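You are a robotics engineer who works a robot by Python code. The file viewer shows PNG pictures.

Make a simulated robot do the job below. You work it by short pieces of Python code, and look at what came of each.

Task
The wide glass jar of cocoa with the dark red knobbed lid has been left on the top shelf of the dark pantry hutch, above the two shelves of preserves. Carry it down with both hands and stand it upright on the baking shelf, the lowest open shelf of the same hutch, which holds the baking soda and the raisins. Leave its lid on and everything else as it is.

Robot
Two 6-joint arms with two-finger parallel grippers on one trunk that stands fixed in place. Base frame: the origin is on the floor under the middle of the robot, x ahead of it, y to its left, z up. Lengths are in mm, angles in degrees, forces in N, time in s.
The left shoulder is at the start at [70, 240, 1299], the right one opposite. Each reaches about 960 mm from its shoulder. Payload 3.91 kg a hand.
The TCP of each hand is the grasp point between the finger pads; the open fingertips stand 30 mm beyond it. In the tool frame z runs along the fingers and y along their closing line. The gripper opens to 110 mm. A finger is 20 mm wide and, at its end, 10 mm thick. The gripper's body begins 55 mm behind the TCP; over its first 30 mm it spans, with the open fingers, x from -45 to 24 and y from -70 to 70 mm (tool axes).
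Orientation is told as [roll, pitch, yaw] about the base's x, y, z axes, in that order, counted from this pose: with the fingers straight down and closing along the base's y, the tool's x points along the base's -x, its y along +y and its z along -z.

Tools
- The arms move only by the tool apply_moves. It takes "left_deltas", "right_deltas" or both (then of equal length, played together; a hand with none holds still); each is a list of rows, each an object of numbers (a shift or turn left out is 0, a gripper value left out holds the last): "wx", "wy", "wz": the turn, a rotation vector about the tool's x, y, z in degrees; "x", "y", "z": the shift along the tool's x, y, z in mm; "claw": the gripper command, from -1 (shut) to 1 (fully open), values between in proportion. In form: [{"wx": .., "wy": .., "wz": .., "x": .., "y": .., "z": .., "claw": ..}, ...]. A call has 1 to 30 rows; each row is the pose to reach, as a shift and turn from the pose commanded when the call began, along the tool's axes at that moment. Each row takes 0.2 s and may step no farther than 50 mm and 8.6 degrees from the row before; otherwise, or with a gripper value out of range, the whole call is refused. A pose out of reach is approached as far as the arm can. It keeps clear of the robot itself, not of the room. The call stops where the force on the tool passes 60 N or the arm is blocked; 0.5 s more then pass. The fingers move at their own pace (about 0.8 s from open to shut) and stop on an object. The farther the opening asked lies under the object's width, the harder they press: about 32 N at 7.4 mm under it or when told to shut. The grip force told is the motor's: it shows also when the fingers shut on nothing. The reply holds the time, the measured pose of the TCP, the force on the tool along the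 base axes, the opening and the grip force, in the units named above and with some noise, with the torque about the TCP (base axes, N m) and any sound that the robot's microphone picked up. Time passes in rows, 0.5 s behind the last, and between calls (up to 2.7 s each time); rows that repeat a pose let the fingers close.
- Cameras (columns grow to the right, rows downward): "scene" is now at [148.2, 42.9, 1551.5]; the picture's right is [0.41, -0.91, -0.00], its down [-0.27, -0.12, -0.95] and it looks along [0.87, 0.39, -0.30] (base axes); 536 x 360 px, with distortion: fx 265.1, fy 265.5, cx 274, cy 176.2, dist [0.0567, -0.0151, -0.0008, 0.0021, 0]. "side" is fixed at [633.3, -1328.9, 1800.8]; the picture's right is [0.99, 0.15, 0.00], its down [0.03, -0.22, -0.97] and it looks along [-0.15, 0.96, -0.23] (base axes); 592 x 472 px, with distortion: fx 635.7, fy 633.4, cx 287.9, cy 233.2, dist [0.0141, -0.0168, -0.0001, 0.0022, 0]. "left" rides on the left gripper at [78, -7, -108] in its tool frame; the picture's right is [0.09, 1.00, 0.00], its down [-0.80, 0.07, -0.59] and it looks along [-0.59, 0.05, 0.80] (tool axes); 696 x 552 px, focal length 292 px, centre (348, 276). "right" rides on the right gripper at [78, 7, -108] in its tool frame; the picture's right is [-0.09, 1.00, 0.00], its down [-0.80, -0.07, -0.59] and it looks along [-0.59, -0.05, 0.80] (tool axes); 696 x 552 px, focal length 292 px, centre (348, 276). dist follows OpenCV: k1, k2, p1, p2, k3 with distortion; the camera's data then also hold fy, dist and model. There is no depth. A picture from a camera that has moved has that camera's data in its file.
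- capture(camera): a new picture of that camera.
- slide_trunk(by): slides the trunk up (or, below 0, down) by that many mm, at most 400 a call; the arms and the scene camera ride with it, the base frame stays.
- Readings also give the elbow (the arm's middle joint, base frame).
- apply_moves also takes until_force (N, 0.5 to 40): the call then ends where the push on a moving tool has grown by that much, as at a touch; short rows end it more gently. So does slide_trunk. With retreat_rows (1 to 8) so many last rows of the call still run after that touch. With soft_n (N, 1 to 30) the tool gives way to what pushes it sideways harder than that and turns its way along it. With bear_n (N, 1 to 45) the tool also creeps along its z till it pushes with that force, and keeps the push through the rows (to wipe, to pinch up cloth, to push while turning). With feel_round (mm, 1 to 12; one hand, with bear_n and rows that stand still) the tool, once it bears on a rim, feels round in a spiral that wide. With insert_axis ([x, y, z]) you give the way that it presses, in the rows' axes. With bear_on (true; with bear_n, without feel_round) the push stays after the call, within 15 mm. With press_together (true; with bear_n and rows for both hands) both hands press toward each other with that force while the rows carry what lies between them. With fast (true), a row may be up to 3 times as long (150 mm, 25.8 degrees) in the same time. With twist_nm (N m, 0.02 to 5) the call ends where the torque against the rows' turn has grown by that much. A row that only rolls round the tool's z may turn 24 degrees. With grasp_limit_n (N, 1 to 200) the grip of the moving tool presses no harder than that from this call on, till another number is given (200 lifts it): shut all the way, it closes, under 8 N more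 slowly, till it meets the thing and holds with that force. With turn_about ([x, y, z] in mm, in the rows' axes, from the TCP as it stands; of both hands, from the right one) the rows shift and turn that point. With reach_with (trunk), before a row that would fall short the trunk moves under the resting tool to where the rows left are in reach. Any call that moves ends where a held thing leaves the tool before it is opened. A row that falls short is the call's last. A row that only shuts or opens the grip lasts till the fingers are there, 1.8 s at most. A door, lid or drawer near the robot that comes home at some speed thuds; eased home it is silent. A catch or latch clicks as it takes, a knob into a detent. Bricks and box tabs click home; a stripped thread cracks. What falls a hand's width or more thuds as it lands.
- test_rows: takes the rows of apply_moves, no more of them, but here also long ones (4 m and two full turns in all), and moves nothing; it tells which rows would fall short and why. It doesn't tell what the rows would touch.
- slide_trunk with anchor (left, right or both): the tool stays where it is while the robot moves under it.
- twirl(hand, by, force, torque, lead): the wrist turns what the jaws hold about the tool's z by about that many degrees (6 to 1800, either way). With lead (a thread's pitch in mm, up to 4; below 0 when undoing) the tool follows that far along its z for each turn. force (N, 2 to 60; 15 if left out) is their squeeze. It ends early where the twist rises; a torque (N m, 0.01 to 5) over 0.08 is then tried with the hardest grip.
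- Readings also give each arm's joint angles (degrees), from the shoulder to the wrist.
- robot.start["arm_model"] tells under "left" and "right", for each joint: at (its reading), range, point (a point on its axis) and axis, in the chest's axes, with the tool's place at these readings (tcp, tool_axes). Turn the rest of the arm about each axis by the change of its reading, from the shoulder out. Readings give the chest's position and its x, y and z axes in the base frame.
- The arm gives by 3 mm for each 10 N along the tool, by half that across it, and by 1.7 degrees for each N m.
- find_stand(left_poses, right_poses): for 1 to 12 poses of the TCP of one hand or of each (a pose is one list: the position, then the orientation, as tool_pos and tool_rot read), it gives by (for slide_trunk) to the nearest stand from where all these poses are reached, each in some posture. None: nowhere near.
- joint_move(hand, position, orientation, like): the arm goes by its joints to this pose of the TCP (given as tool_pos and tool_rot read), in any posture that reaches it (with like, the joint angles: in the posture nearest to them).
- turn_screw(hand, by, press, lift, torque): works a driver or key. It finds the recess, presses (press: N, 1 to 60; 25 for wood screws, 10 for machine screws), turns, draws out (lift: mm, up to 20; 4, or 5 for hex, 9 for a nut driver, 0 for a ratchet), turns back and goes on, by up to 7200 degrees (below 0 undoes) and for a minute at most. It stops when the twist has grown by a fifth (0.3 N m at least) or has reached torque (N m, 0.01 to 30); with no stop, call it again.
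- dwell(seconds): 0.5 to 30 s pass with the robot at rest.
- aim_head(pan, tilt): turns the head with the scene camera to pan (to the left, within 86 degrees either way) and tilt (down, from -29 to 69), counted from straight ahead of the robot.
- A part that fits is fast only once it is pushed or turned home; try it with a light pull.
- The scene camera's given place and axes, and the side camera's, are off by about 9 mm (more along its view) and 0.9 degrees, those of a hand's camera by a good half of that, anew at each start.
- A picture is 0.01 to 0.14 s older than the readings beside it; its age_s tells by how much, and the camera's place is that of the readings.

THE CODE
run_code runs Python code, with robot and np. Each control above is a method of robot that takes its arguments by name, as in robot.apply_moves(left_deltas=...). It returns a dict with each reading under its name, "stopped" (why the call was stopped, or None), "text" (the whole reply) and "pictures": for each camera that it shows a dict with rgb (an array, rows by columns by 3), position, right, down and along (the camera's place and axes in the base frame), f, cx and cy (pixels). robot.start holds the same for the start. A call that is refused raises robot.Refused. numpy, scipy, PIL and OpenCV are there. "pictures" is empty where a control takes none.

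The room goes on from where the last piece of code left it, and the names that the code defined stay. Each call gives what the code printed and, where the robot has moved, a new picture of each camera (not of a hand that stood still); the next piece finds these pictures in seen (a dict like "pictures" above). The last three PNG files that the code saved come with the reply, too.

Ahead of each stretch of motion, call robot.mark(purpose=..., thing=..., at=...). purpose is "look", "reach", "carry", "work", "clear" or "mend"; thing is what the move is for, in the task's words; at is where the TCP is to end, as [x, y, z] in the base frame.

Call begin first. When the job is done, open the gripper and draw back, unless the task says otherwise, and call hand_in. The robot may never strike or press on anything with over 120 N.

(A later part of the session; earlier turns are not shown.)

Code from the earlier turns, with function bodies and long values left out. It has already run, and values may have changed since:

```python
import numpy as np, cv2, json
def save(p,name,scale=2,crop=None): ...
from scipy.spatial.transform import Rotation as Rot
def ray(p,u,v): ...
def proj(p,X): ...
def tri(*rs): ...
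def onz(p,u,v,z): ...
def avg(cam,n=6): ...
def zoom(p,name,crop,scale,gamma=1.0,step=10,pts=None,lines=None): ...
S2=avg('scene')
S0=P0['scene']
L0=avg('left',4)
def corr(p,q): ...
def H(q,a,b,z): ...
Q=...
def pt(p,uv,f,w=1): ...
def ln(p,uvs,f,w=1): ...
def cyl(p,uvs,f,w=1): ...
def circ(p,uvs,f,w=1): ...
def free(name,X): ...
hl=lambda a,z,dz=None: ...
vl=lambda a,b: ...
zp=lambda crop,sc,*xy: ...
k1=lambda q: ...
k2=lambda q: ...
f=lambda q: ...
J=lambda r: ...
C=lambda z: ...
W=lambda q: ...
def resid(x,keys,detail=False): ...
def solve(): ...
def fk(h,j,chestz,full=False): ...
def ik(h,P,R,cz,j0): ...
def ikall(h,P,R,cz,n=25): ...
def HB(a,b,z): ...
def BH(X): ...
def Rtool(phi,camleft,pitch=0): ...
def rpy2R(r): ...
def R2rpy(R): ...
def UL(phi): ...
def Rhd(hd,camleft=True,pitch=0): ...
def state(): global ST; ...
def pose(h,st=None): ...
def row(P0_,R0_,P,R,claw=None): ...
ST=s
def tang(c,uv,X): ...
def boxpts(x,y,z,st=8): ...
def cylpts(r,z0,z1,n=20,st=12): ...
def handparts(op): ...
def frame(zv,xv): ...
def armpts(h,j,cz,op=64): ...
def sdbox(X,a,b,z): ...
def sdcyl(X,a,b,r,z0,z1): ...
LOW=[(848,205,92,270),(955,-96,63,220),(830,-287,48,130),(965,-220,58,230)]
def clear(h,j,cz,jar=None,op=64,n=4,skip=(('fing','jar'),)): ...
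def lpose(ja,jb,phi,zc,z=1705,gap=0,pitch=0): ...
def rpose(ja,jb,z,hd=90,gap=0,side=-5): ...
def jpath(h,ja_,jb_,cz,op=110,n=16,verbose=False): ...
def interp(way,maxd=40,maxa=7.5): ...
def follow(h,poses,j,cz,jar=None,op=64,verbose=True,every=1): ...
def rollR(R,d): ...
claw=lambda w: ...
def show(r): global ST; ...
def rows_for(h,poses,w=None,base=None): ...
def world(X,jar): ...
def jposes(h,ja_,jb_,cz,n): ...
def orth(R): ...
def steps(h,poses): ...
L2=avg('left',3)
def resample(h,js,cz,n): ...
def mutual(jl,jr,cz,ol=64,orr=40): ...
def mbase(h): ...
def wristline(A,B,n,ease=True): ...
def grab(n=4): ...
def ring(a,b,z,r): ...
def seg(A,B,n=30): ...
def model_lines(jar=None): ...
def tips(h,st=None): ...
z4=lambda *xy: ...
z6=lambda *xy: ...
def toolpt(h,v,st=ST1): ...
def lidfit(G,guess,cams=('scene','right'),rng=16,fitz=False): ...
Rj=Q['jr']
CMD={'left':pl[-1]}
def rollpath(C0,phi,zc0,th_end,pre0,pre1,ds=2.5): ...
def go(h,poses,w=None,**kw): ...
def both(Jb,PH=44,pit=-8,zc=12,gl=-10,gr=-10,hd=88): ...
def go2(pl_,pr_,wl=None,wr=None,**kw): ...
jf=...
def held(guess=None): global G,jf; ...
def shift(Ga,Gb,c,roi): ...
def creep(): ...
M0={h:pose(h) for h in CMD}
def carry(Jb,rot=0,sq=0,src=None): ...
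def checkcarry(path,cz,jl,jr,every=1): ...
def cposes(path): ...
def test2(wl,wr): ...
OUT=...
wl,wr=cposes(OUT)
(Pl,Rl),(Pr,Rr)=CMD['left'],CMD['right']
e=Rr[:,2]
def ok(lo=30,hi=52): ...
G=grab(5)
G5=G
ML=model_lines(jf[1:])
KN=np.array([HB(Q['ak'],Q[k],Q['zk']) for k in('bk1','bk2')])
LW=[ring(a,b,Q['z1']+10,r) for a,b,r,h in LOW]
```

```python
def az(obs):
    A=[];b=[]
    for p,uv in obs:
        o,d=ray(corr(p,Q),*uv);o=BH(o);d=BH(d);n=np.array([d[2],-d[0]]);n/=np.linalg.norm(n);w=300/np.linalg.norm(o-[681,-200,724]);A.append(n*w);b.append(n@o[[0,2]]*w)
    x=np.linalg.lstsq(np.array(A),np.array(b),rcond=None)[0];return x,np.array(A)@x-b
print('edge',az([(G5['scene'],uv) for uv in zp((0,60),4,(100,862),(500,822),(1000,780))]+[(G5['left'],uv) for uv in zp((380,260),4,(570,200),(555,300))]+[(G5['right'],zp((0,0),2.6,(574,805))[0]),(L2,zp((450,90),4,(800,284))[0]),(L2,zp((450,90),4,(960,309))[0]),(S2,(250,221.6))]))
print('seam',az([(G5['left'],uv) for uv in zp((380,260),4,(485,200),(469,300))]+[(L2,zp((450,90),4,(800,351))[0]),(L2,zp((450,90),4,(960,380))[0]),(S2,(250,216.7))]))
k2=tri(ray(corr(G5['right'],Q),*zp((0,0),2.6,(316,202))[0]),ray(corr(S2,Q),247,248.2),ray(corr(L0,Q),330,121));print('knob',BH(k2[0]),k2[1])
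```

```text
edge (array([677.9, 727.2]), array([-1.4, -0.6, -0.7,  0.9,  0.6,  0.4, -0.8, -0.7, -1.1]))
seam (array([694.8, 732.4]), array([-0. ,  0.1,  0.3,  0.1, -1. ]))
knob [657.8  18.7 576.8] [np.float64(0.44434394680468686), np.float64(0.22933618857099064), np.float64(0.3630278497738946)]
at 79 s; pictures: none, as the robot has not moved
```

```python
Q['z1']=730;Q['af']=678.5;Q['zk']=578;CZ=ST['chest position'][2]
Pl,Rl=pose('left');Pr,Rr=pose('right')
Ja=Pl+Rl@[90,0,7];Jb=Pr+Rr@[0,0,110.5];print(BH(Ja),BH(Jb))
J0=(Ja+Jb)/2;J0[2]=773.5;C0={h:CMD[h] for h in CMD};M0={h:pose(h) for h in CMD};a0,b0,_=BH(J0)
IN=[(a0+(706-a0)*t,b0+(-227.5-b0)*min(1,t*1.3),773.5-8*t,.8*t,1.0*t) for t in (.04,.12,.24,.38,.52,.66,.78,.88,.95,.99,1)]
checkcarry(IN,CZ,ST['left_joint angles'],ST['right_joint angles'],2)
checkcarry([(710,-225,730,.8,0)],CZ-37,ST['left_joint angles'],ST['right_joint angles'])
wl,wr=cposes(IN);T=[]
for ex in (0,3,6):T.append(test2(wl,[(p+[0,ex,0],R) for p,R in wr])[:200]);print(ex,T[-1])
```

```text
[ 582.9 -236.4  857.1] [ 580.1 -235.9  866. ]
[ 586.5 -235.7  773.2    0. ] L [  81.8    9.     0.   118.9   -7.7 -111.8   89.5] 0 [(56, 'elbow', 'cab'), (72, 'fore', 'cab')] R [ 87.9 -21.    0.   66.2  79.4 -85.7  64.7] 0 [(132, 'fing', 'stileR')]
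[ 611.4 -233.5  771.6    0.2] L [  80.7   12.6    0.   116.7   -3.9 -108.7   91.8] 0 [(43, 'elbow', 'cab'), (57, 'fore', 'cab')] R [ 89.8 -21.8   0.   60.3  79.5 -84.   60.7] 0 [(107, 'fing', 'stileR')]
[ 646.3 -230.3  769.3    0.4] L [  79.4   17.1    0.   113.2    0.5 -104.    94.2] 0 [(29, 'elbow', 'cab'), (40, 'fore', 'cab')] R [ 93.2 -22.6   0.   50.4  80.5 -81.5  54.3] 0 [(73, 'fing', 'stileR')]
[ 678.6 -227.5  767.3    0.6] L [ 78.3  20.6   0.  109.6   3.7 -99.4  95.6] 0 [(20, 'elbow', 'cab'), (28, 'fore', 'cab')] R [ 98.3 -23.    0.   37.8  83.2 -79.1  46.6] 2 [(41, 'fing', 'stileR')]
[ 699.8 -227.5  765.9    0.8] L [ 77.8  22.2   0.  107.    5.1 -96.2  96. ] 0 [(17, 'elbow', 'cab'), (23, 'fore', 'cab')] R [104.  -23.    0.   25.   86.8 -77.5  39. ] 2 [(22, 'fing', 'stileR')]
[ 706.  -227.5  765.5    0.8] L [ 77.7  22.7   0.  106.2   5.5 -95.3  96.1] 0 [(16, 'elbow', 'cab'), (22, 'fore', 'cab')] R [106.7 -23.    0.   19.3  88.5 -77.   35.7] 2 [(17, 'fing', 'stileR')]
[ 710.  -225.   730.     0.8] L [ 77.9  23.3   0.  105.6   6.1 -94.9  96.2] 0 [(13, 'body', 'cab'), (14, 'elbow', 'cab')] R [110.9 -23.    0.   11.2  91.1 -76.7  31.3] 3 [(15, 'fing', 'stileR')]
0 every row is in reach
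3 every row is in reach
6 every row is in reach
at 79 s; pictures: scene, side
```

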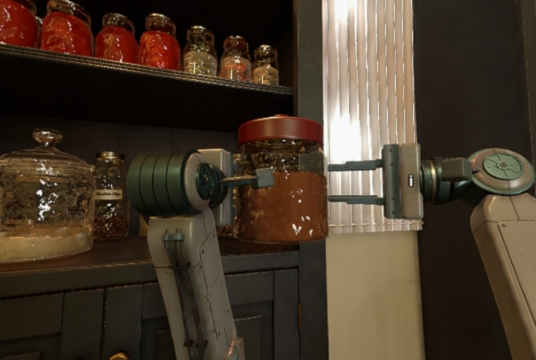

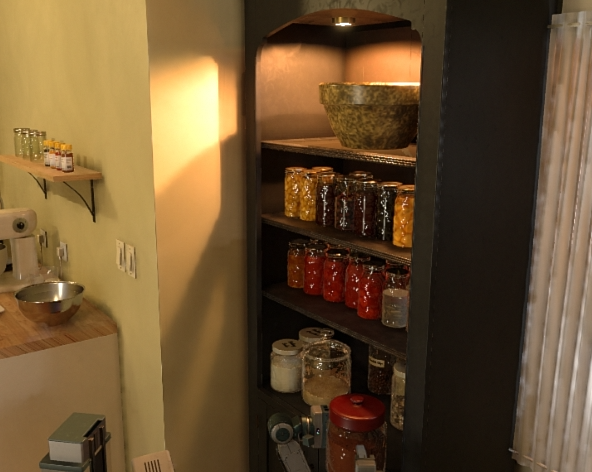

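```python
robot.mark(purpose="carry",thing="jar of cocoa",at=[float(v) for v in carry(HB(710,-225,730),.8,0,M0)[1][0]])
go2(wl,wr);held()
Pl,Rl=pose('left');Pr,Rr=pose('right');Jn=BH((Pl+Rl@[90,0,7]+Pr+Rr@[0,0,110.5])/2);print(Jn)
if ok() and Jn[0]>703 and 'leant' not in ST['text']:
    cz0=ST['chest position'][2];tl0=ST['trunk travel left (down, up)'][0]
    show(robot.slide_trunk(by=max(-43,tl0),until_force=6));held();print(ST['chest position'][2]-cz0,ST['trunk travel left (down, up)'],tl0)
```

```text
t 81.8 stopped None chest 551.5
  left [628.4, 420.9, 845.1] [ 742.3 -144.9  845.1] [-88.9, 1.3, 107.1] F [-7.7, 36.4, -9.7] M [-0.77, 0.1, 0.35] w 63.6 J [78.4, 22.1, 0.0, 106.4, 4.7, -95.9, 96.0]
  right [683.7, 228.1, 856.9] [ 645.5 -320.6  856.9] [89.6, 0.3, 10.2] F [7.2, -37.6, -11.0] M [-0.18, 0.05, 0.23] w 39.6 J [106.1, -21.6, 0.0, 19.8, 88.4, -78.1, 35.3]
   ["left joints allow a turn about the tool's z of: [260.0, -70.0]", "right joints allow a turn about the tool's z of: [130.0, -200.0]", 'stops so far: 1']
jar [   1.   708.4 -227.2  765.6] [662.4 338.6 765.6] sumF [ -0.5  -1.2 -20.7]
  left base in tool [86.8 81.3  9.8] cmd-meas [-0.3 -7.9  6.8]
  right base in tool [  0.9 -90.5 113.2] cmd-meas [-11.2  17.4   6.5]
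[ 707.5 -228.8  851.6]
t 84.9 stopped the force on the tool changed by as much as was asked; the commanded pose is now the measured one chest 518.3
  left [627.1, 420.2, 814.6] [ 740.9 -144.5  814.6] [-89.2, 1.1, 107.3] F [0.3, 0.7, 0.8] M [0.02, 0.01, 0.02] w 63.7 J [78.1, 22.1, 0.0, 106.5, 4.5, -95.5, 95.9]
  right [680.8, 225.5, 825.3] [ 641.6 -320.4  825.3] [90.0, -0.3, 10.2] F [-0.3, -3.7, -1.7] M [0.04, -0.01, 0.07] w 39.9 J [105.4, -21.6, 0.0, 20.6, 88.4, -78.0, 35.2]
   ['stops so far: 1', 'stopped: the force on the tool changed by as much as was asked; the commanded pose is now the measured one']
jar [   1.   704.5 -228.   730.8] [660.2 335.3 730.8] sumF [ 0.  -3.  -0.9]
  left base in tool [89.3 85.4  7.5] cmd-meas [ 1.  -7.2 37.3]
  right base in tool [  1.3 -94.5 111.7] cmd-meas [-8.3 20.  38.1]
-33.200000000000045 [-13.0, 927.0] -46.0
at 85 s; pictures: scene, right, left, side
```

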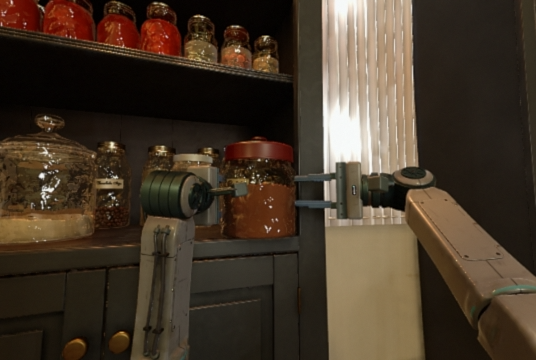

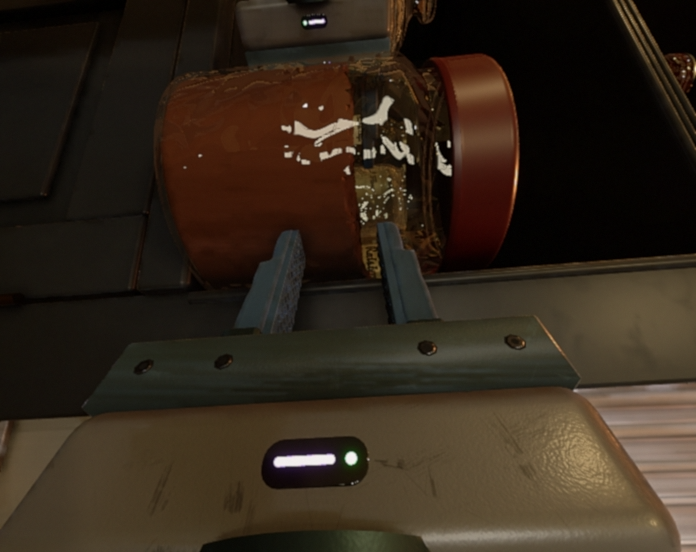

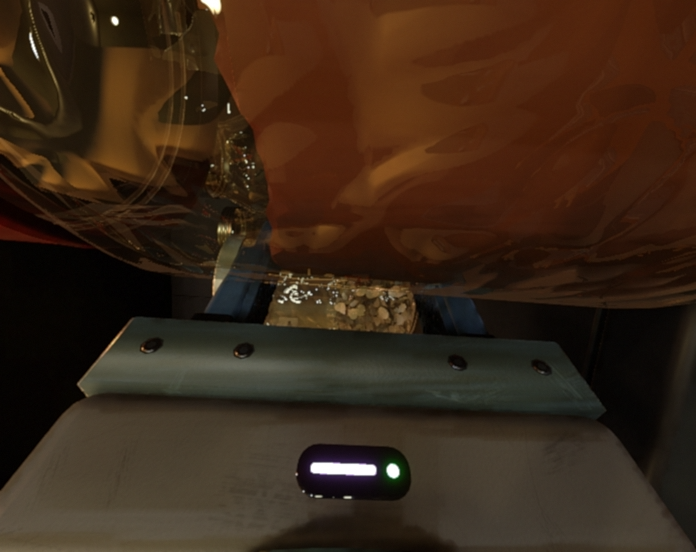

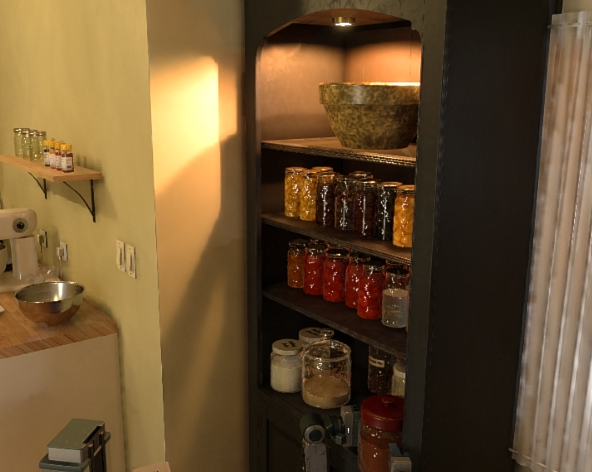

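```python
for h in CMD: CMD[h]=pose(h)
G6=grab(5)
rs=[ray(corr(S2,Q),328,165),ray(corr(S0,Q),257,313),ray(corr(L2,Q),*zp((450,90),4,(402,718))[0]),ray(corr(G5['right'],Q),*zp((0,0),2.6,(915,775))[0])]
X,e=tri(*rs[:3]);print('small lid',BH(X),e)
Xs=X.copy();Xs[2]=0
print([tang(corr(L2,Q),uv,Xs) for uv in zp((450,90),4,(480,520),(560,490),(660,735),(570,756),(735,665))],[tang(corr(S2,Q),uv,Xs) for uv in [(310.5,184),(338.5,187)]])
c2=corr(S2,Q)
for n,uv in [('canF',(196,207)),('canR',(221.5,188)),('nutF',(273,177.8)),('nutL',(258.5,166)),('nutR',(287.5,166)),('raisF',(303,174)),('smallF',(325,196.5))]:
    print(n,BH(onz(c2,*uv,Q['z1']+8)))
zoom(corr(G6['scene'],Q),'a.png',(120,110,370,260),6,0.5,step=20)
zoom(corr(G6['right'],Q),'c.png',(120,0,560,360),3,0.42,step=20)
zoom(corr(G5['right'],Q),'b.png',(260,250,400,330),8,0.42,step=20,pts=[X])
```

```text
small lid [ 805.3 -284.2  858.3] [np.float64(1.6152869247303043), np.float64(3.562818932670406), np.float64(4.996931792735855)]
[(np.float64(53.4), np.float64(766.7)), (np.float64(48.1), np.float64(725.1)), (np.float64(52.1), np.float64(775.7)), (np.float64(41.6), np.float64(810.3)), (np.float64(45.3), np.float64(724.7))] [(np.float64(50.8), np.float64(750.3)), (np.float64(53.3), np.float64(766.1))]
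canF [740.7 191.8 738. ]
canR [828.  107.8 738. ]
nutF [872.1 -93.6 738. ]
nutL [944.3 -37.1 738. ]
nutR [ 937.9 -158.6  738. ]
raisF [ 887.1 -216.9  738. ]
smallF [ 763.8 -282.4  738. ]
at 85 s; pictures: a.png, c.png, b.png
```

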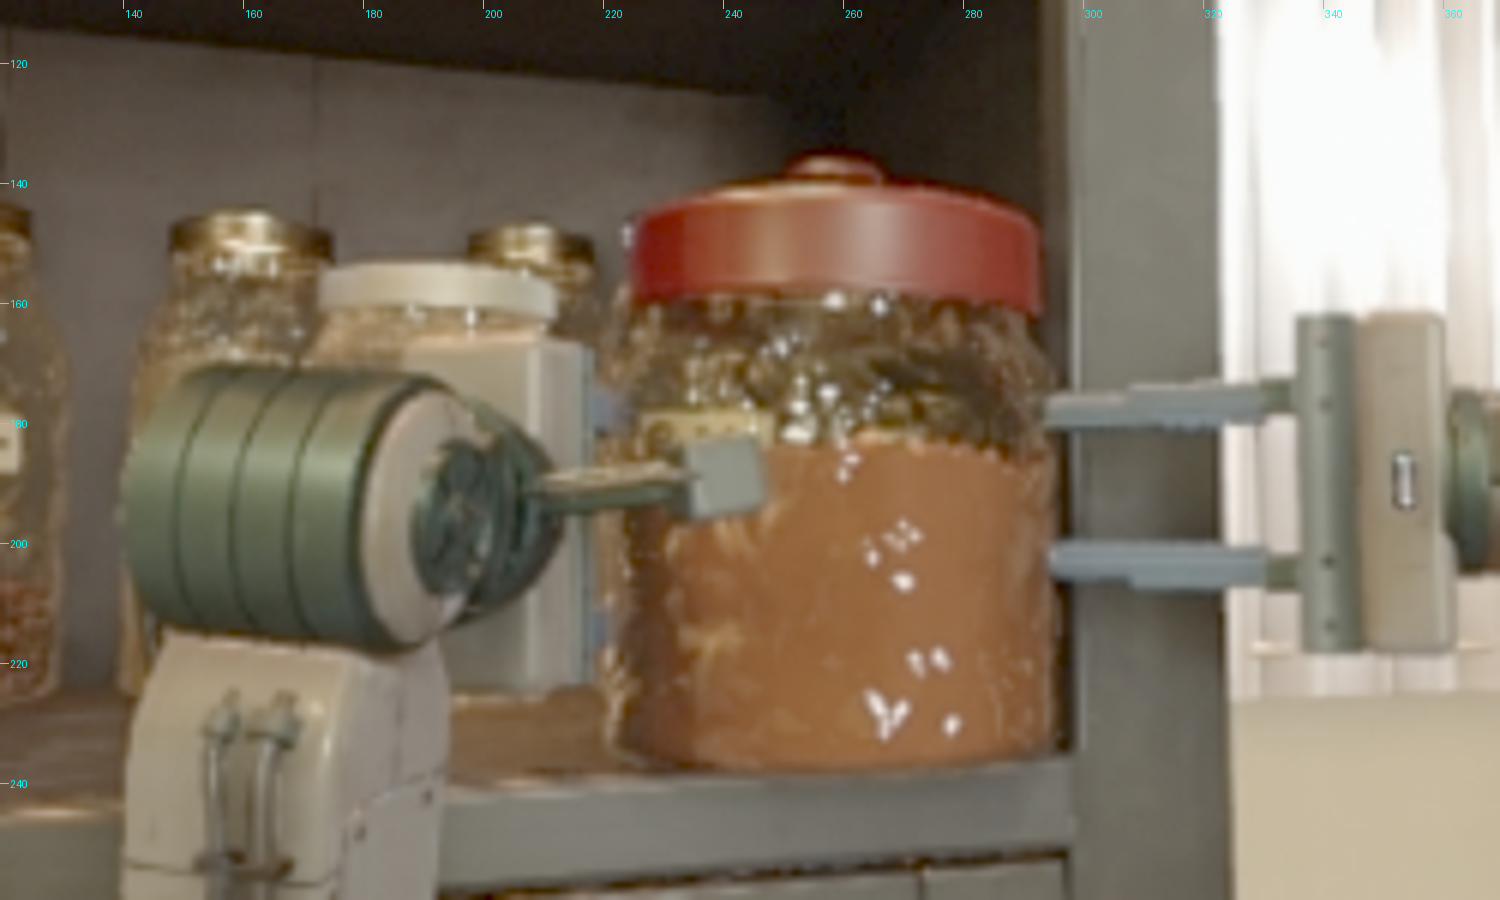

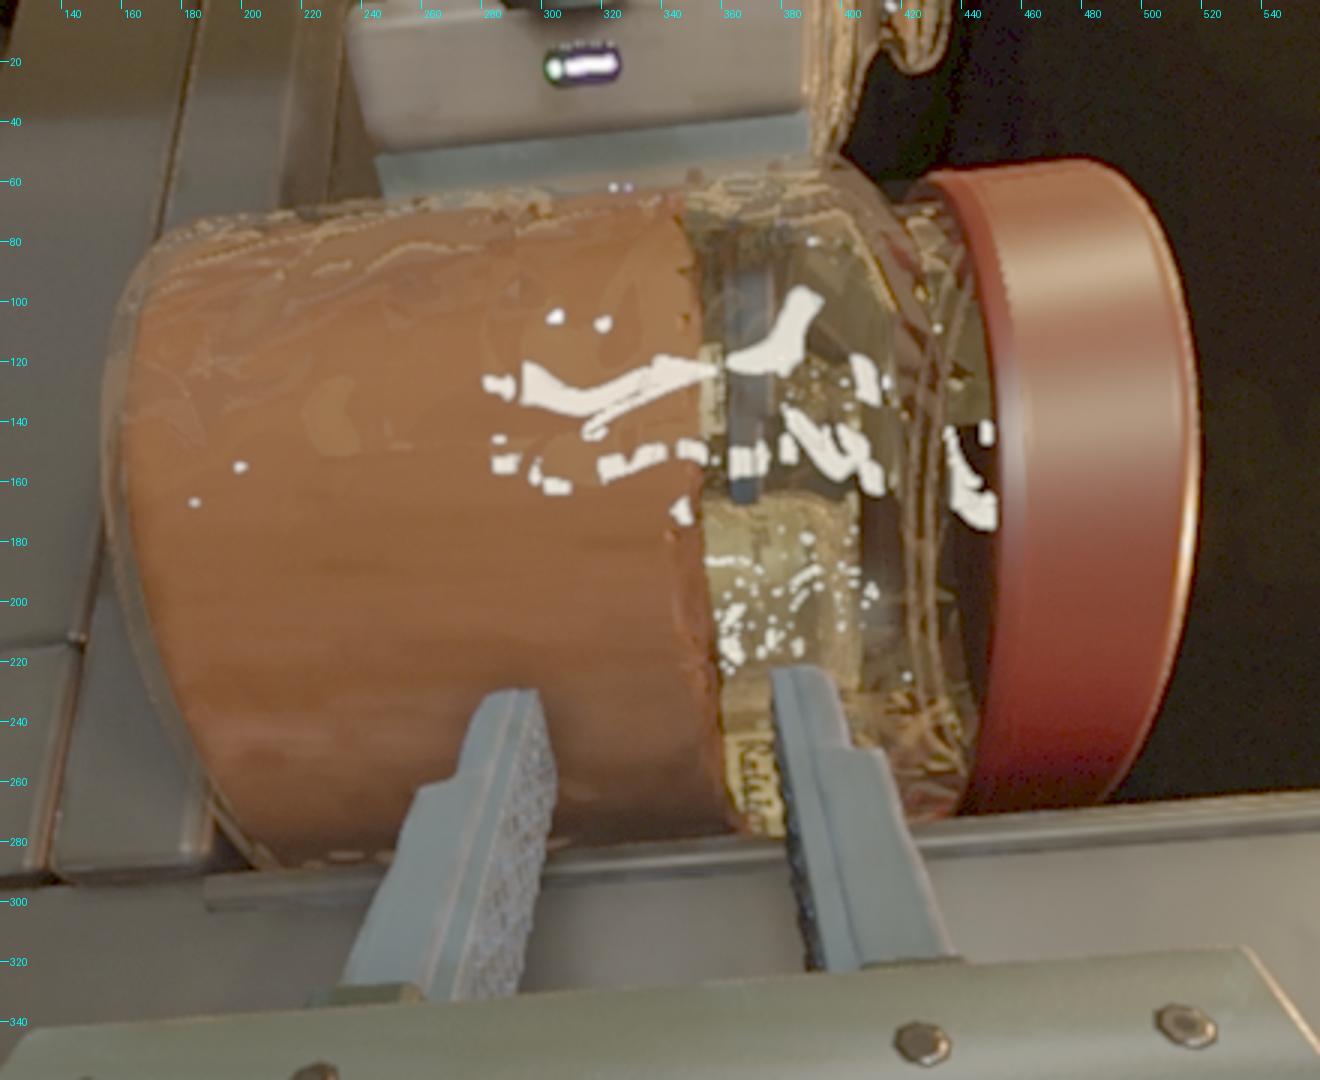

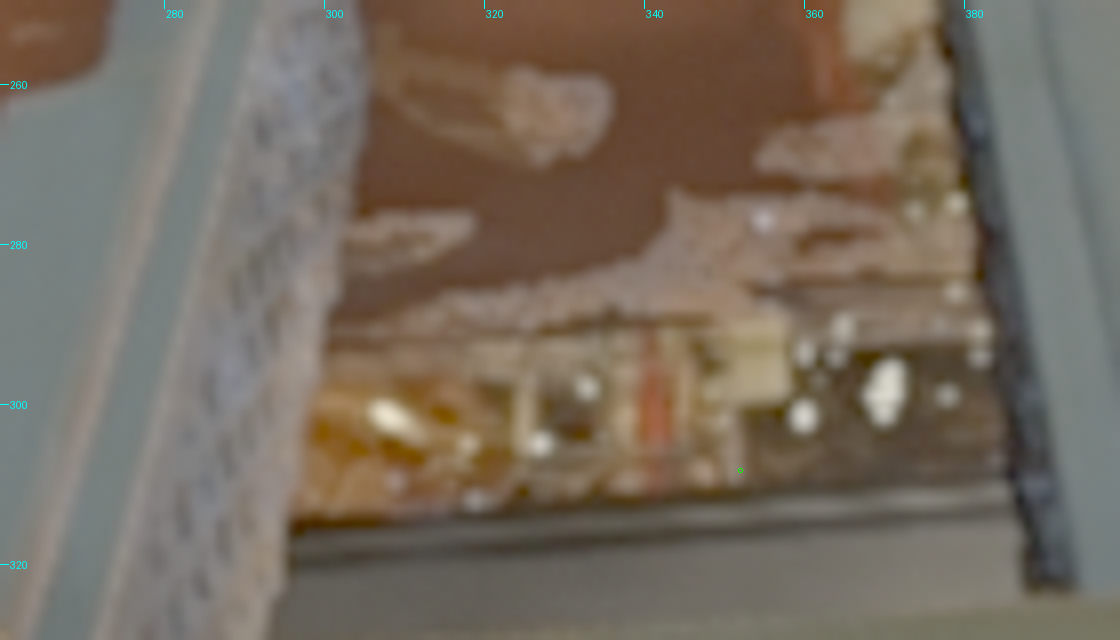

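```python
LOW[:]=[(830,195,90,270),(935,-97,62,200),(823,-294,52,130),(944,-220,57,230)]
CZ=ST['chest position'][2]
(Pl,Rl),(Pr,Rr)=CMD['left'],CMD['right']
dirh=lambda d:np.array([np.cos(np.radians(d)),np.sin(np.radians(d)),0])
Jnow=HB(705,-229,731);J1_=Jnow+22*dirh(107)
def Rv(hd,roll,pit=0):
    R=Rhd(hd,False,pit);R2=rollR(R,roll);return R2 if R2[2,0]>=-1e-6 else rollR(R,-roll)
OPV=76;dv=np.sqrt(Rj**2-(OPV/2)**2)+30
ul=Rl[:,2];ll=-Rl[:,0]
keyL=[(0,Pl,Rl),(1,Pl-ul*12+ll*3,Rl),(2,Pl-ul*42+ll*5,Rl),(3,Pl-ul*75+ll*4,Rl),(5,Pl-ul*105-ll*5-[0,0,4],Rv(21,8,1)),(9,J1_-dirh(6)*135+[0,0,72],Rv(35,33,2)),(13,J1_-dirh(38)*130+[0,0,66],Rv(53,58,1)),(17,J1_-dirh(68)*(dv+22)+[0,0,63],Rv(71,84)),(19,J1_-dirh(75)*(dv+8)+[0,0,63],Rv(75,90))]
Pp=Pr+22*dirh(107)
keyR=[(0,Pr,Rr),(2,Pr,Rr),(5,Pp,Rr),(6,Pp-dirh(100)*12,Rr),(8,Pp-dirh(95)*85,Rhd(95)),(13,np.array([660,-30,820.]),Rhd(65)),(19,np.array([620,-200,815.]),Rhd(35))]
def keys2(K_):
    out=[]
    for (i,Pa,Ra),(k,Pb,Rb) in zip(K_,K_[1:]):
        w=Rot.from_matrix(Ra.T@Rb).as_rotvec();out+=[(Pa+(Pb-Pa)*t/(k-i),Ra@Rot.from_rotvec(w*t/(k-i)).as_matrix()) for t in range(1,k-i+1)]
    return out
wl,wr=keys2(keyL),keys2(keyR);print(steps('left',wl),steps('right',wr))
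jl=ST['left_joint angles'];jr=ST['right_joint angles']
for i,(A_,B_) in enumerate(zip(wl,wr)):
    jar=BH(Jnow+(J1_-Jnow)*np.clip((i-1)/3,0,1))
    jl,e=ik('left',*A_,CZ,jl);jr,e2=ik('right',*B_,CZ,jr if jr[3]>20 else np.array(jr)+[0,0,0,20,0,0,0])
    print(i,jl,round(e),clear('left',jl,CZ,jar,OPV,3,skip=()),'R',jr[[1,3]],round(e2),clear('right',jr,CZ,jar,40,1),mutual(jl,jr,CZ,OPV))
print(test2(wl,wr))
```

```text
(np.float64(33.01514803843838), np.float64(7.8550113500846654)) (np.float64(38.63333972121518), np.float64(6.000000000000004))
0 [ 77.8  23.    0.  108.5   5.3 -97.6  96.5] 0 [(3, 'fing', 'jar'), (15, 'body', 'cab'), (15, 'elbow', 'cab')] R [-21.7  21.3] 0 [(15, 'fing', 'stileR')] 125
1 [  78.3   23.7    0.   112.8    6.1 -102.3   97. ] 0 [(7, 'fing', 'jar'), (13, 'elbow', 'cab'), (19, 'body', 'cab')] R [-21.7  21.3] 0 [(15, 'fing', 'stileR')] 151
2 [  79.4   23.6    0.   117.3    6.3 -107.9   97.2] 0 [(12, 'elbow', 'cab'), (13, 'fing', 'jar'), (21, 'fore', 'cab')] R [-22.3  20.4] 0 [(16, 'fing', 'stileR')] 161
3 [  79.4   21.4    0.   119.9    2.1 -109.8   99.1] 0 [(12, 'fing', 'jar'), (17, 'elbow', 'cab'), (28, 'fore', 'cab')] R [-22.8  19.3] 0 [(17, 'fing', 'stileR')] 152
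4 [  79.6   18.9    0.   122.3   -2.6 -111.6  100.3] 0 [(14, 'fing', 'jar'), (24, 'elbow', 'cab'), (34, 'fing', 'cab')] R [-23.   13.6] 3 [(16, 'fing', 'stileR')] 148
5 [  79.2   13.9    0.   123.2  -11.7 -110.9  102.2] 0 [(11, 'fing', 'jar'), (34, 'fing', 'cab'), (40, 'elbow', 'cab')] R [-22.5  21.6] 0 [(18, 'fing', 'stileR')] 146
6 [  78.8    8.6    0.   123.6  -20.8 -109.5  104.2] 0 [(10, 'fing', 'jar'), (38, 'fing', 'cab'), (59, 'elbow', 'cab')] R [-20.5  35.6] 0 [(31, 'fing', 'stileR')] 165
7 [  78.4    3.4    0.   123.7  -29.7 -107.4  106.6] 0 [(10, 'fing', 'jar'), (43, 'fing', 'cab'), (82, 'elbow', 'cab')] R [-18.2  44.2] 0 [(54, 'fing', 'stileR')] 182
8 [  78.    -1.8    0.   123.3  -38.2 -104.8  109.7] 0 [(12, 'fing', 'jar'), (49, 'fing', 'cab'), (91, 'body', 'jar')] R [-16.2  56.8] 0 [(83, 'fing', 'stileR')] 182
9 [ 76.6  -8.4   0.  121.2 -48.2 -98.2 114.6] 0 [(7, 'fing', 'jar'), (53, 'fing', 'cab'), (89, 'body', 'jar')] R [-13.8  66.3] 0 [(115, 'fing', 'stileR')] 173
10 [ 75.4 -14.2   0.  118.3 -57.4 -92.2 121.6] 0 [(6, 'fing', 'jar'), (58, 'fing', 'cab'), (90, 'body', 'jar')] R [-11.1  74.1] 0 [(151, 'fing', 'stileR')] 171
11 [ 74.6 -18.9   0.  114.9 -66.  -87.6 130.4] 0 [(9, 'fing', 'jar'), (62, 'fing', 'cab'), (93, 'body', 'jar')] R [-8.1 80.6] 0 [(188, 'fing', 'stileR')] 169
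12 [ 74.2 -22.6   0.  110.8 -74.1 -84.9 140.4] 0 [(15, 'fing', 'jar'), (66, 'fing', 'cab'), (94, 'fing', 'stileR')] R [-4.8 86. ] 0 [(226, 'fing', 'stileR')] 168
13 [ 74.  -23.    0.  106.1 -79.3 -83.  152. ] 4 [(7, 'fing', 'jar'), (60, 'fing', 'cab'), (77, 'fing', 'stileR')] R [-2.3 90.5] 0 [(254, 'fing', 'stileR')] 160
14 [ 74.5 -23.    0.  100.7 -84.6 -82.7 164. ] 8 [(3, 'fing', 'jar'), (56, 'fing', 'cab'), (61, 'fing', 'stileR')] R [ 0.3 94.5] 0 [(282, 'fing', 'stileR')] 159
15 [ 75.5 -23.    0.   96.4 -88.2 -84.  172. ] 14 [(4, 'fing', 'jar'), (50, 'fing', 'stileR'), (55, 'fing', 'cab')] R [ 3.1 98. ] 0 [(311, 'fing', 'stileR')] 169
16 [ 76.4 -23.    0.   95.  -88.4 -85.7 172. ] 43 [(7, 'fing', 'jar'), (48, 'fing', 'stileR'), (56, 'fing', 'cab')] R [  6.  101.1] 0 [(341, 'fing', 'stileR')] 184
17 [ 76.  -23.    0.   95.3 -88.4 -84.9 172. ] 56 [(6, 'fing', 'jar'), (47, 'fing', 'stileR'), (55, 'fing', 'cab')] R [  9.  103.8] 0 [(370, 'fing', 'stileR')] 202
18 [ 76.  -22.3   0.   95.3 -87.8 -84.6 172. ] 70 [(1, 'fing', 'jar'), (46, 'fing', 'stileR'), (53, 'fing', 'cab')] R [ 12.1 106.2] 0 [(400, 'fing', 'stileR')] 224
left hand would fall short: row 15, 16, 17, 18, 19 (row 15: joint 2 at its end (1 is at the shoulder); short by 17.0 mm and 8.0 degrees; the last pose is in reach with the trunk moved by 50.0 mm; with reach_with the robot looks for a place from which the rows are in reach)
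at 85 s; pictures: scene, side
```

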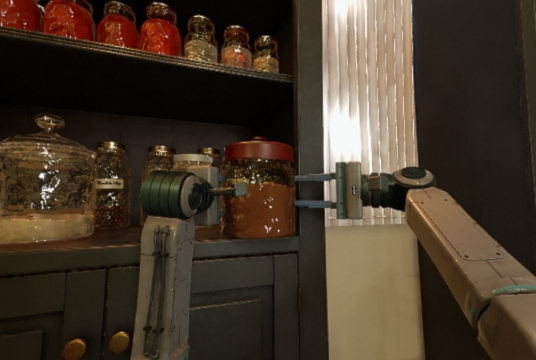

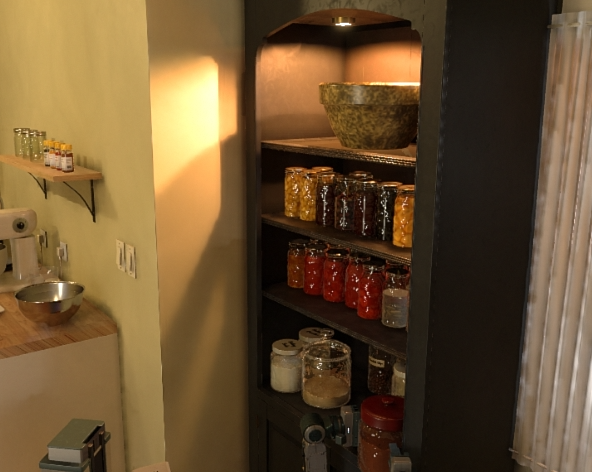

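```python
def pushpose(Jc,psi,hd,gap,z=815):
    R=Rhd(hd,False);X=np.array([Jc[0],Jc[1],z])-dirh(psi)*(Rj+gap);return X-R@[-9.5,0,29.5],R
keyL=[(0,Pl,Rl),(1,Pl-ul*12+ll*2,Rl),(2,Pl-ul*42+ll*3,Rl),(3,Pl-ul*75+ll*1,Rl),(5,Pl-ul*108-ll*8,Rhd(20,False,1)),
      (7,*pushpose(J1_,-5,26,14)),(9,*pushpose(J1_,24,32,14)),(11,*pushpose(J1_,53,38,14)),(13,*pushpose(J1_,80,43,13)),(14,*pushpose(J1_,91,45,11)),(15,*pushpose(J1_,96,45,8))]
keyR=[(0,Pr,Rr),(2,Pr,Rr),(5,Pp,Rr),(6,Pp-dirh(100)*14,Rr),(8,Pp-dirh(95)*95,Rhd(95)),(12,np.array([665,0,825.]),Rhd(75)),(14,np.array([655,-65,825.]),Rhd(64)),(15,np.array([652,-80,825.]),Rhd(61))]
wl,wr=keys2(keyL),keys2(keyR);print(steps('left',wl),steps('right',wr))
jl=ST['left_joint angles'];jr=ST['right_joint angles'];worst=99;wm=999
for i,(A_,B_) in enumerate(zip(wl,wr)):
    jar=BH(Jnow+(J1_-Jnow)*np.clip((i-1)/3,0,1))
    jl,e=ik('left',*A_,CZ,jl);jr,e2=ik('right',*B_,CZ,jr if jr[3]>20 else np.array(jr)+[0,0,0,20,0,0,0])
    c=clear('left',jl,CZ,jar,64,2,skip=());m=mutual(jl,jr,CZ);wm=min(wm,m)
    if i>1:worst=min(worst,c[0][0])
    print(i,jl,round(e),c,'R',round(e2),clear('right',jr,CZ,jar,40,1),m)
t=test2(wl,wr);print(t)
if t.startswith('every') and worst>=7 and wm>40:
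    robot.mark(purpose="work",thing="jar of cocoa, pushed fully onto the baking shelf",at=[float(v) for v in wl[-1][0]])
    go2(wl,wr)
    G=grab(4);jf=lidfit(G,BH(J1_),('scene','right'),rng=12);print(jf,HB(*jf[1:]),J1_)
    ML=model_lines(jf[1:]);LW=[ring(a,b,Q['z1']+35,r) for a,b,r,h in LOW[1:]]
    zoom(corr(G['scene'],Q),'a.png',(120,110,370,260),6,0.5,step=20,lines=ML[5:9]+ML[-4:]+LW)
    zoom(corr(G['right'],Q),'c.png',(200,150,520,360),4,0.42,step=20,lines=ML[5:9]+ML[-4:])
```

```text
(np.float64(33.060550509633046), np.float64(3.041343698763536)) (np.float64(40.531229018733065), np.float64(5.5000000000000036))
0 [ 77.8  22.8   0.  108.5   5.1 -97.6  96.4] 0 [(2, 'fing', 'jar'), (15, 'body', 'cab')] R 0 [(15, 'fing', 'stileR')] 124
1 [  78.3   23.3    0.   112.8    5.7 -102.4   96.8] 0 [(6, 'fing', 'jar'), (14, 'elbow', 'cab')] R 0 [(15, 'fing', 'stileR')] 150
2 [  79.4   22.9    0.   117.3    5.6 -107.9   96.8] 0 [(11, 'fing', 'jar'), (14, 'elbow', 'cab')] R 0 [(16, 'fing', 'stileR')] 158
3 [  79.9   20.9    0.   119.8    2.1 -110.1   94.8] 0 [(13, 'fing', 'jar'), (18, 'elbow', 'cab')] R 0 [(17, 'fing', 'stileR')] 152
4 [  80.4   18.7    0.   122.1   -1.7 -112.2   92.4] 0 [(19, 'fing', 'jar'), (24, 'elbow', 'cab')] R 3 [(16, 'fing', 'stileR')] 149
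5 [  80.6   11.5    0.   121.6  -12.6 -111.8   87. ] 0 [(11, 'fing', 'jar'), (46, 'fing', 'cab')] R 0 [(18, 'fing', 'stileR')] 143
6 [  80.6    4.6    0.   120.6  -22.9 -110.    82.6] 0 [(5, 'fing', 'jar'), (49, 'fing', 'cab')] R 0 [(35, 'fing', 'stileR')] 159
7 [  80.2   -3.2    0.   119.4  -33.6 -106.3   78.8] 0 [(6, 'fing', 'jar'), (57, 'fing', 'cab')] R 0 [(61, 'fing', 'stileR')] 167
8 [  79.5  -10.3    0.   117.7  -43.2 -101.6   76.8] 0 [(13, 'fing', 'jar'), (67, 'fing', 'cab')] R 0 [(89, 'fing', 'stileR')] 153
9 [ 78.5 -15.4   0.  114.1 -50.4 -96.1  78. ] 0 [(10, 'fing', 'jar'), (69, 'fing', 'cab')] R 0 [(122, 'fing', 'stileR')] 131
10 [ 77.7 -19.5   0.  110.  -56.9 -91.2  80.7] 0 [(13, 'fing', 'jar'), (71, 'fing', 'cab')] R 0 [(158, 'fing', 'stileR')] 113
11 [ 77.4 -20.6   0.  105.4 -60.4 -88.   84.6] 0 [(10, 'fing', 'jar'), (64, 'fing', 'cab')] R 0 [(196, 'fing', 'stileR')] 105
12 [ 77.5 -21.4   0.  100.5 -63.9 -85.5  89. ] 0 [(12, 'fing', 'jar'), (49, 'fing', 'stileR')] R 0 [(228, 'fing', 'stileR')] 102
13 [ 78.  -20.6   0.   96.4 -65.5 -84.2  92.6] 0 [(10, 'fing', 'jar'), (31, 'fing', 'stileR')] R 0 [(260, 'fing', 'stileR')] 116
14 [ 78.1 -19.7   0.   95.3 -64.7 -83.9  93.6] 0 [(7, 'fing', 'jar'), (23, 'fing', 'stileR')] R 0 [(275, 'fing', 'stileR')] 132
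every row is in reach
at 85 s; pictures: scene, side
```

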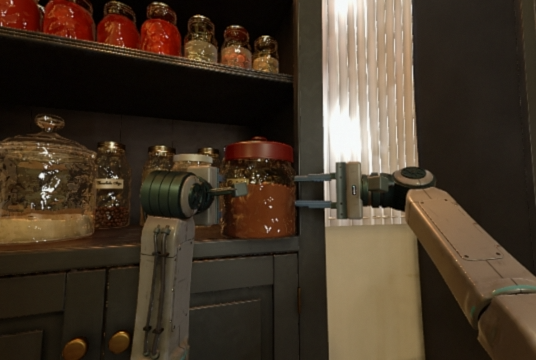

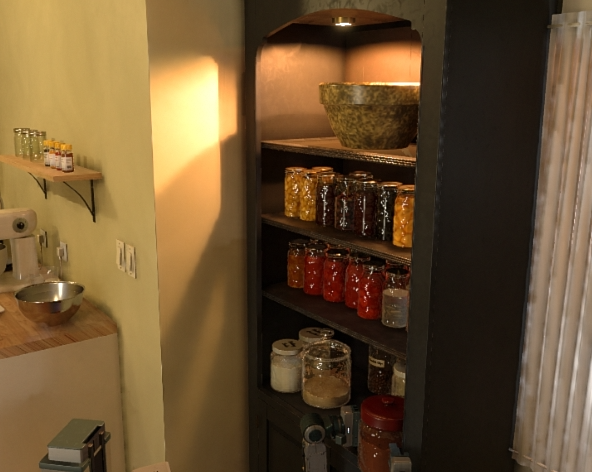

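```python
keyL=[(0,Pl,Rl),(1,Pl-ul*12+ll*3,Rl),(2,Pl-ul*42+ll*3,Rl),(3,Pl-ul*75+ll*1,Rl),(5,Pl-ul*110-ll*8,Rhd(20,False,1.5)),
      (7,*pushpose(J1_,-5,25,23,813)),(9,*pushpose(J1_,24,31,20)),(11,*pushpose(J1_,53,36,19)),(13,*pushpose(J1_,80,41,17)),(14,*pushpose(J1_,91,43,15)),(15,*pushpose(J1_,95,44,12))]
wl=keys2(keyL);jl=ST['left_joint angles'];jr=ST['right_joint angles'];worst=99;wm=999;me=0
for i,(A_,B_) in enumerate(zip(wl,wr)):
    jar=BH(Jnow+(J1_-Jnow)*np.clip((i-1)/3,0,1))
    jl,e=ik('left',*A_,CZ,jl);jr,e2=ik('right',*B_,CZ,jr if jr[3]>20 else np.array(jr)+[0,0,0,20,0,0,0])
    c=clear('left',jl,CZ,jar,64,2,skip=());wm=min(wm,mutual(jl,jr,CZ));me=max(me,e)
    if i>1:worst=min(worst,c[0][0])
t=test2(wl,wr);print(t,worst,wm,me,steps('left',wl))
if t.startswith('every') and worst>=9 and wm>40:
    robot.mark(purpose="work",thing="jar of cocoa, pushed fully onto the baking shelf",at=[float(v) for v in wl[-1][0]])
    go2(wl,wr)
    G=grab(4);jf=lidfit(G,BH(J1_),('scene','right'),rng=12);print(jf,HB(*jf[1:]),J1_)
    ML=model_lines(jf[1:]);LW=[ring(a,b,Q['z1']+35,r) for a,b,r,h in LOW[1:]]
    zoom(corr(G['scene'],Q),'a.png',(120,110,370,260),6,0.5,step=20,lines=ML[5:9]+ML[-4:]+LW)
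    zoom(corr(G['right'],Q),'c.png',(200,150,520,360),4,0.42,step=20,lines=ML[5:9]+ML[-4:])
```

```text
every row is in reach 11 105 0.0026621123207394505 (np.float64(33.060550509633046), np.float64(2.9999999999999987))
t 89.6 stopped None chest 517.3
  left [646.8, 239.4, 814.4] [ 627.3 -286.6  814.4] [-89.9, 0.0, 133.6] F [-0.3, -0.3, -0.5] M [0.0, -0.03, -0.03] w 63.9 J [78.4, -19.6, 0.0, 96.3, -63.2, -84.3, 92.6]
  right [653.1, -77.4, 826.2] [ 408.3 -515.6  826.2] [90.2, -0.1, -28.9] F [0.1, -0.3, 0.2] M [-0.01, -0.02, 0.0] w 40.1 J [81.4, 0.4, 0.0, 89.0, 61.9, -85.1, 81.4]
   ["left joints allow a turn about the tool's z of: [260.0, -80.0]", "right joints allow a turn about the tool's z of: [90.0, -250.0]", 'stops so far: 1']
[   0.7  712.3 -216.1  731. ] [657.3 349.3 731. ] [654.8 356.  731. ]
at 90 s; pictures: scene, right, left, side, a.png, c.png
```

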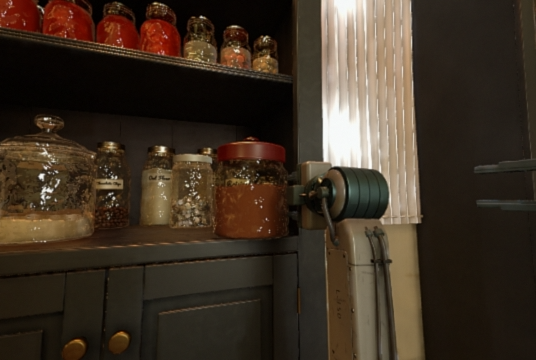

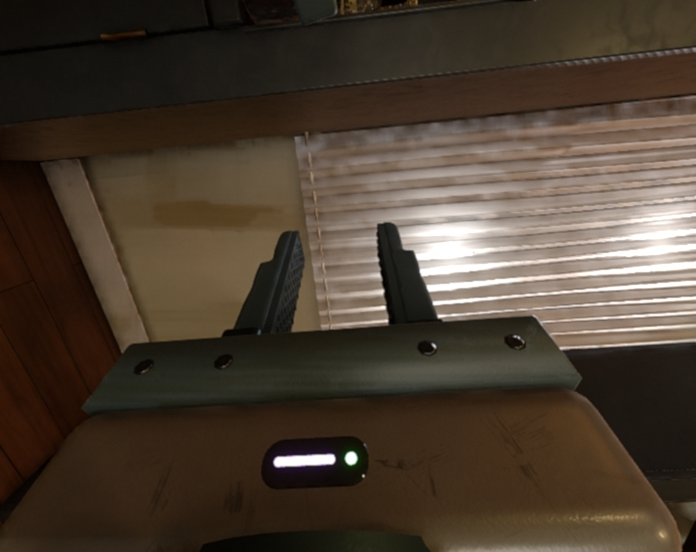

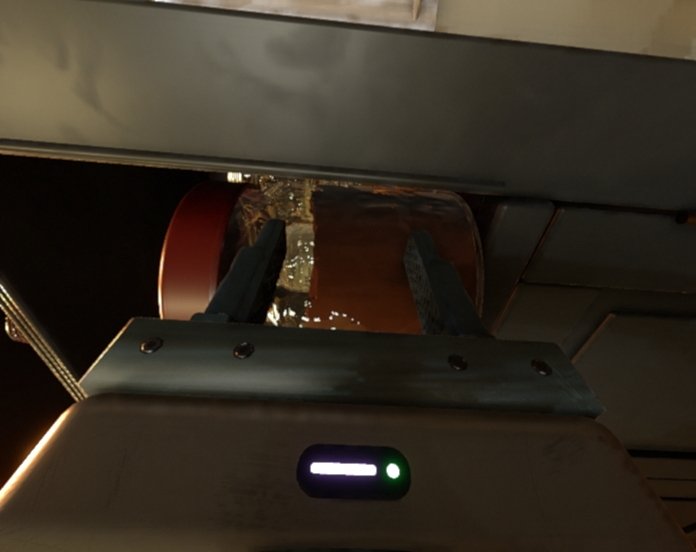

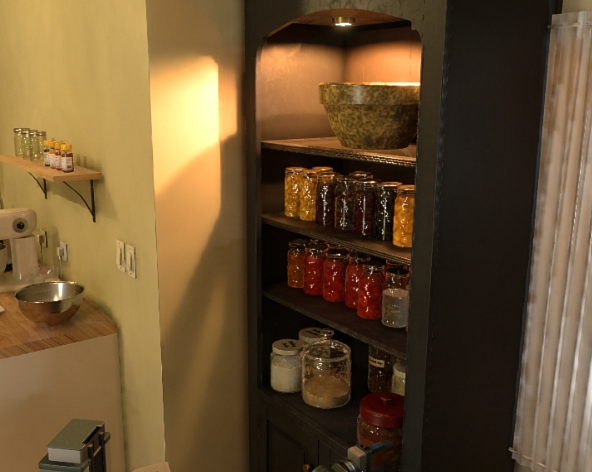

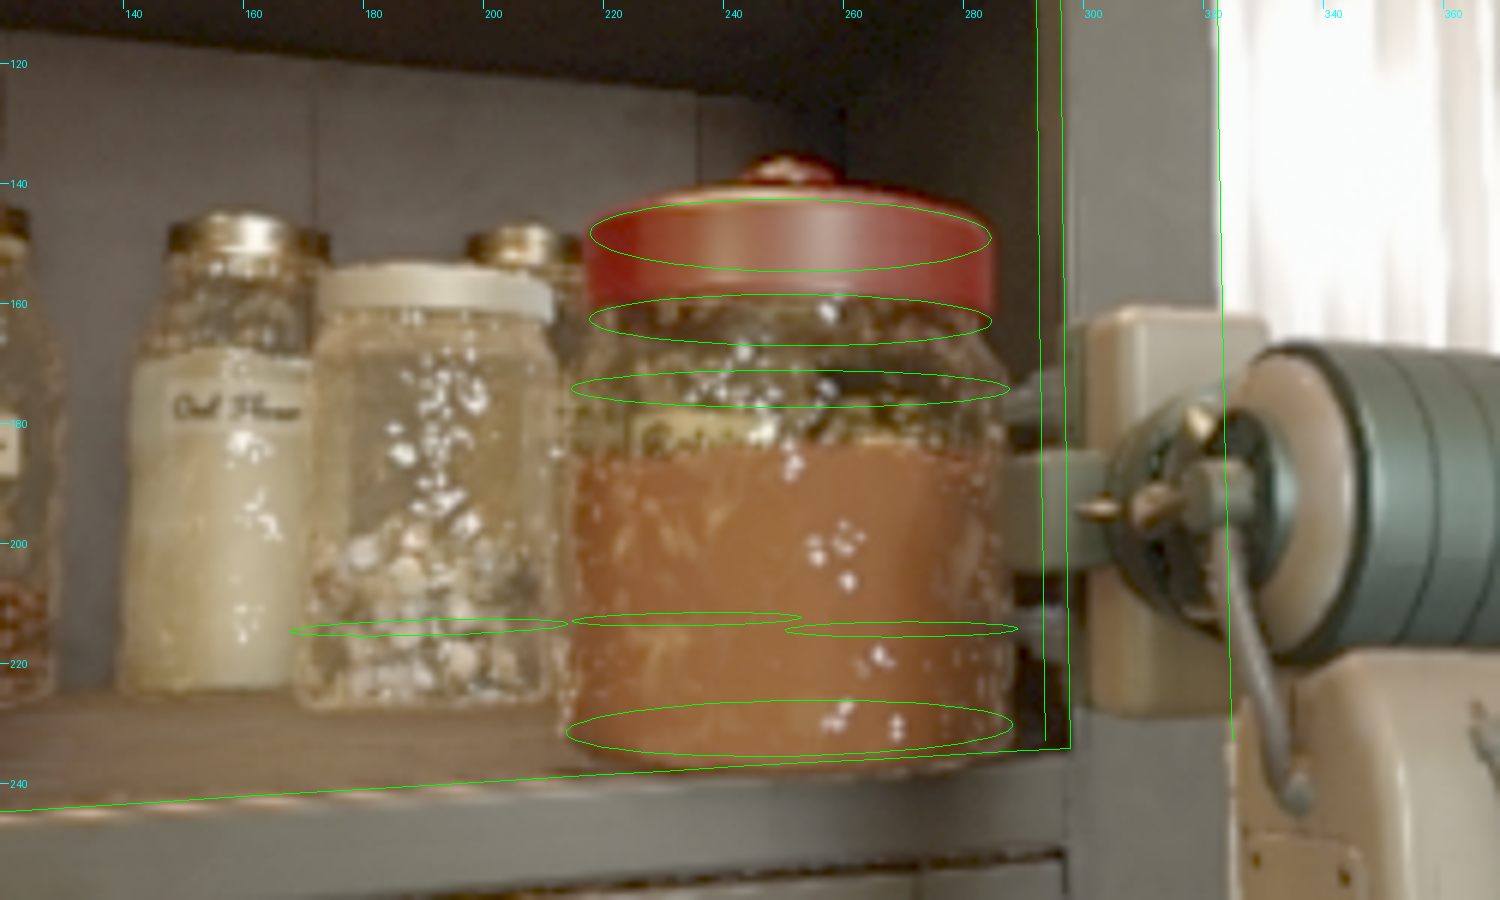

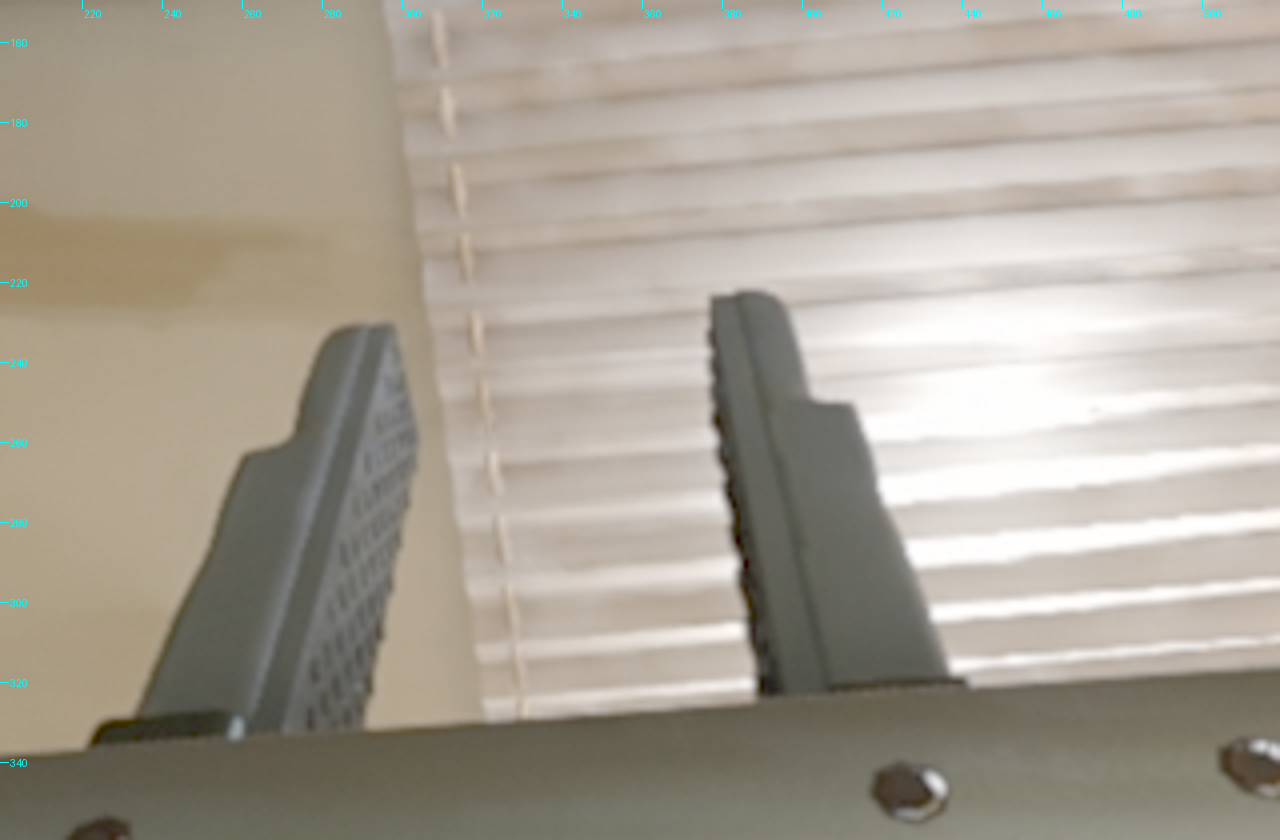

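```python
jf=lidfit(G,(711,-215,731),('scene','left','side'),rng=8);Jc=HB(*jf[1:]);print(jf,Jc)
psi=96.5
wl=[pushpose(Jc+dirh(psi)*d,psi,44,0) for d in (-3,1,6,13,21,30,39,48,57,66,75,83,90,96,100,102)]
print('aim',BH(Jc+dirh(psi)*98))
jend,w=follow('left',wl,ST['left_joint angles'],CZ,None,every=5)
if w[0]>=12 and abs(jf[1]-711)<6:
    robot.mark(purpose="work",thing="jar of cocoa, pushed fully onto the baking shelf",at=[float(v) for v in wl[-1][0]])
    go('left',wl)
    G=grab(4);jf=lidfit(G,BH(Jc+dirh(psi)*98),('scene','left','side'),rng=20);print(jf,HB(*jf[1:]))
    ML=model_lines(jf[1:]);LW=[ring(805,-284,Q['z1']+35,52),ring(805,-284,858,25)]
    zoom(corr(G['scene'],Q),'a.png',(120,110,370,260),6,0.5,step=20,lines=ML[5:9]+ML[-4:]+LW)
    zoom(corr(G['left'],Q),'c.png',(140,0,560,340),3.5,0.42,step=20,lines=ML[5:9]+ML[-4:]+LW)
    zoom(corr(G['side'],Q),'b.png',(260,320,440,472),7,0.5,lines=ML[5:6]+ML[-4:])
```

```text
[   0.9  719.  -216.   731. ] [662.  354.1 731. ]
aim [ 779.8 -139.2  731. ]
   0 [ 637.6 -290.5  815. ] [ 78.3 -18.7   0.   94.8 -62.7 -83.8  93.9] 0 [(15, 'fing', 'stileR'), (44, 'fing', 'cab'), (57, 'fing', 'wallR')]
   5 [ 658.  -264.6  815. ] [ 78.2 -14.3   0.   96.8 -58.2 -85.2  92.3] 0 [(36, 'fing', 'stileR'), (41, 'fing', 'cab'), (73, 'fing', 'wallR')]
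   10 [ 686.  -229.3  815. ] [ 78.3  -7.8   0.   99.  -51.7 -87.2  91.1] 0 [(38, 'fing', 'cab'), (49, 'body', 'cab'), (68, 'fing', 'low')]
   15 [ 702.7 -208.2  815. ] [ 78.3  -3.7   0.   99.9 -47.7 -88.2  90.8] 0 [(34, 'body', 'cab'), (38, 'fing', 'cab'), (64, 'box', 'cab')]
at 90 s; pictures: none, as the robot has not moved
```

```python
ML=model_lines((711,-215,731))
zoom(corr(G['left'],Q),'c.png',(140,120,560,340),3.5,0.42,step=20,lines=ML[5:9]+ML[-4:])
zoom(corr(G['side'],Q),'b.png',(330,370,430,472),10,0.5,lines=ML[5:6]+ML[-2:])
```

```text
at 90 s; pictures: c.png, b.png
```

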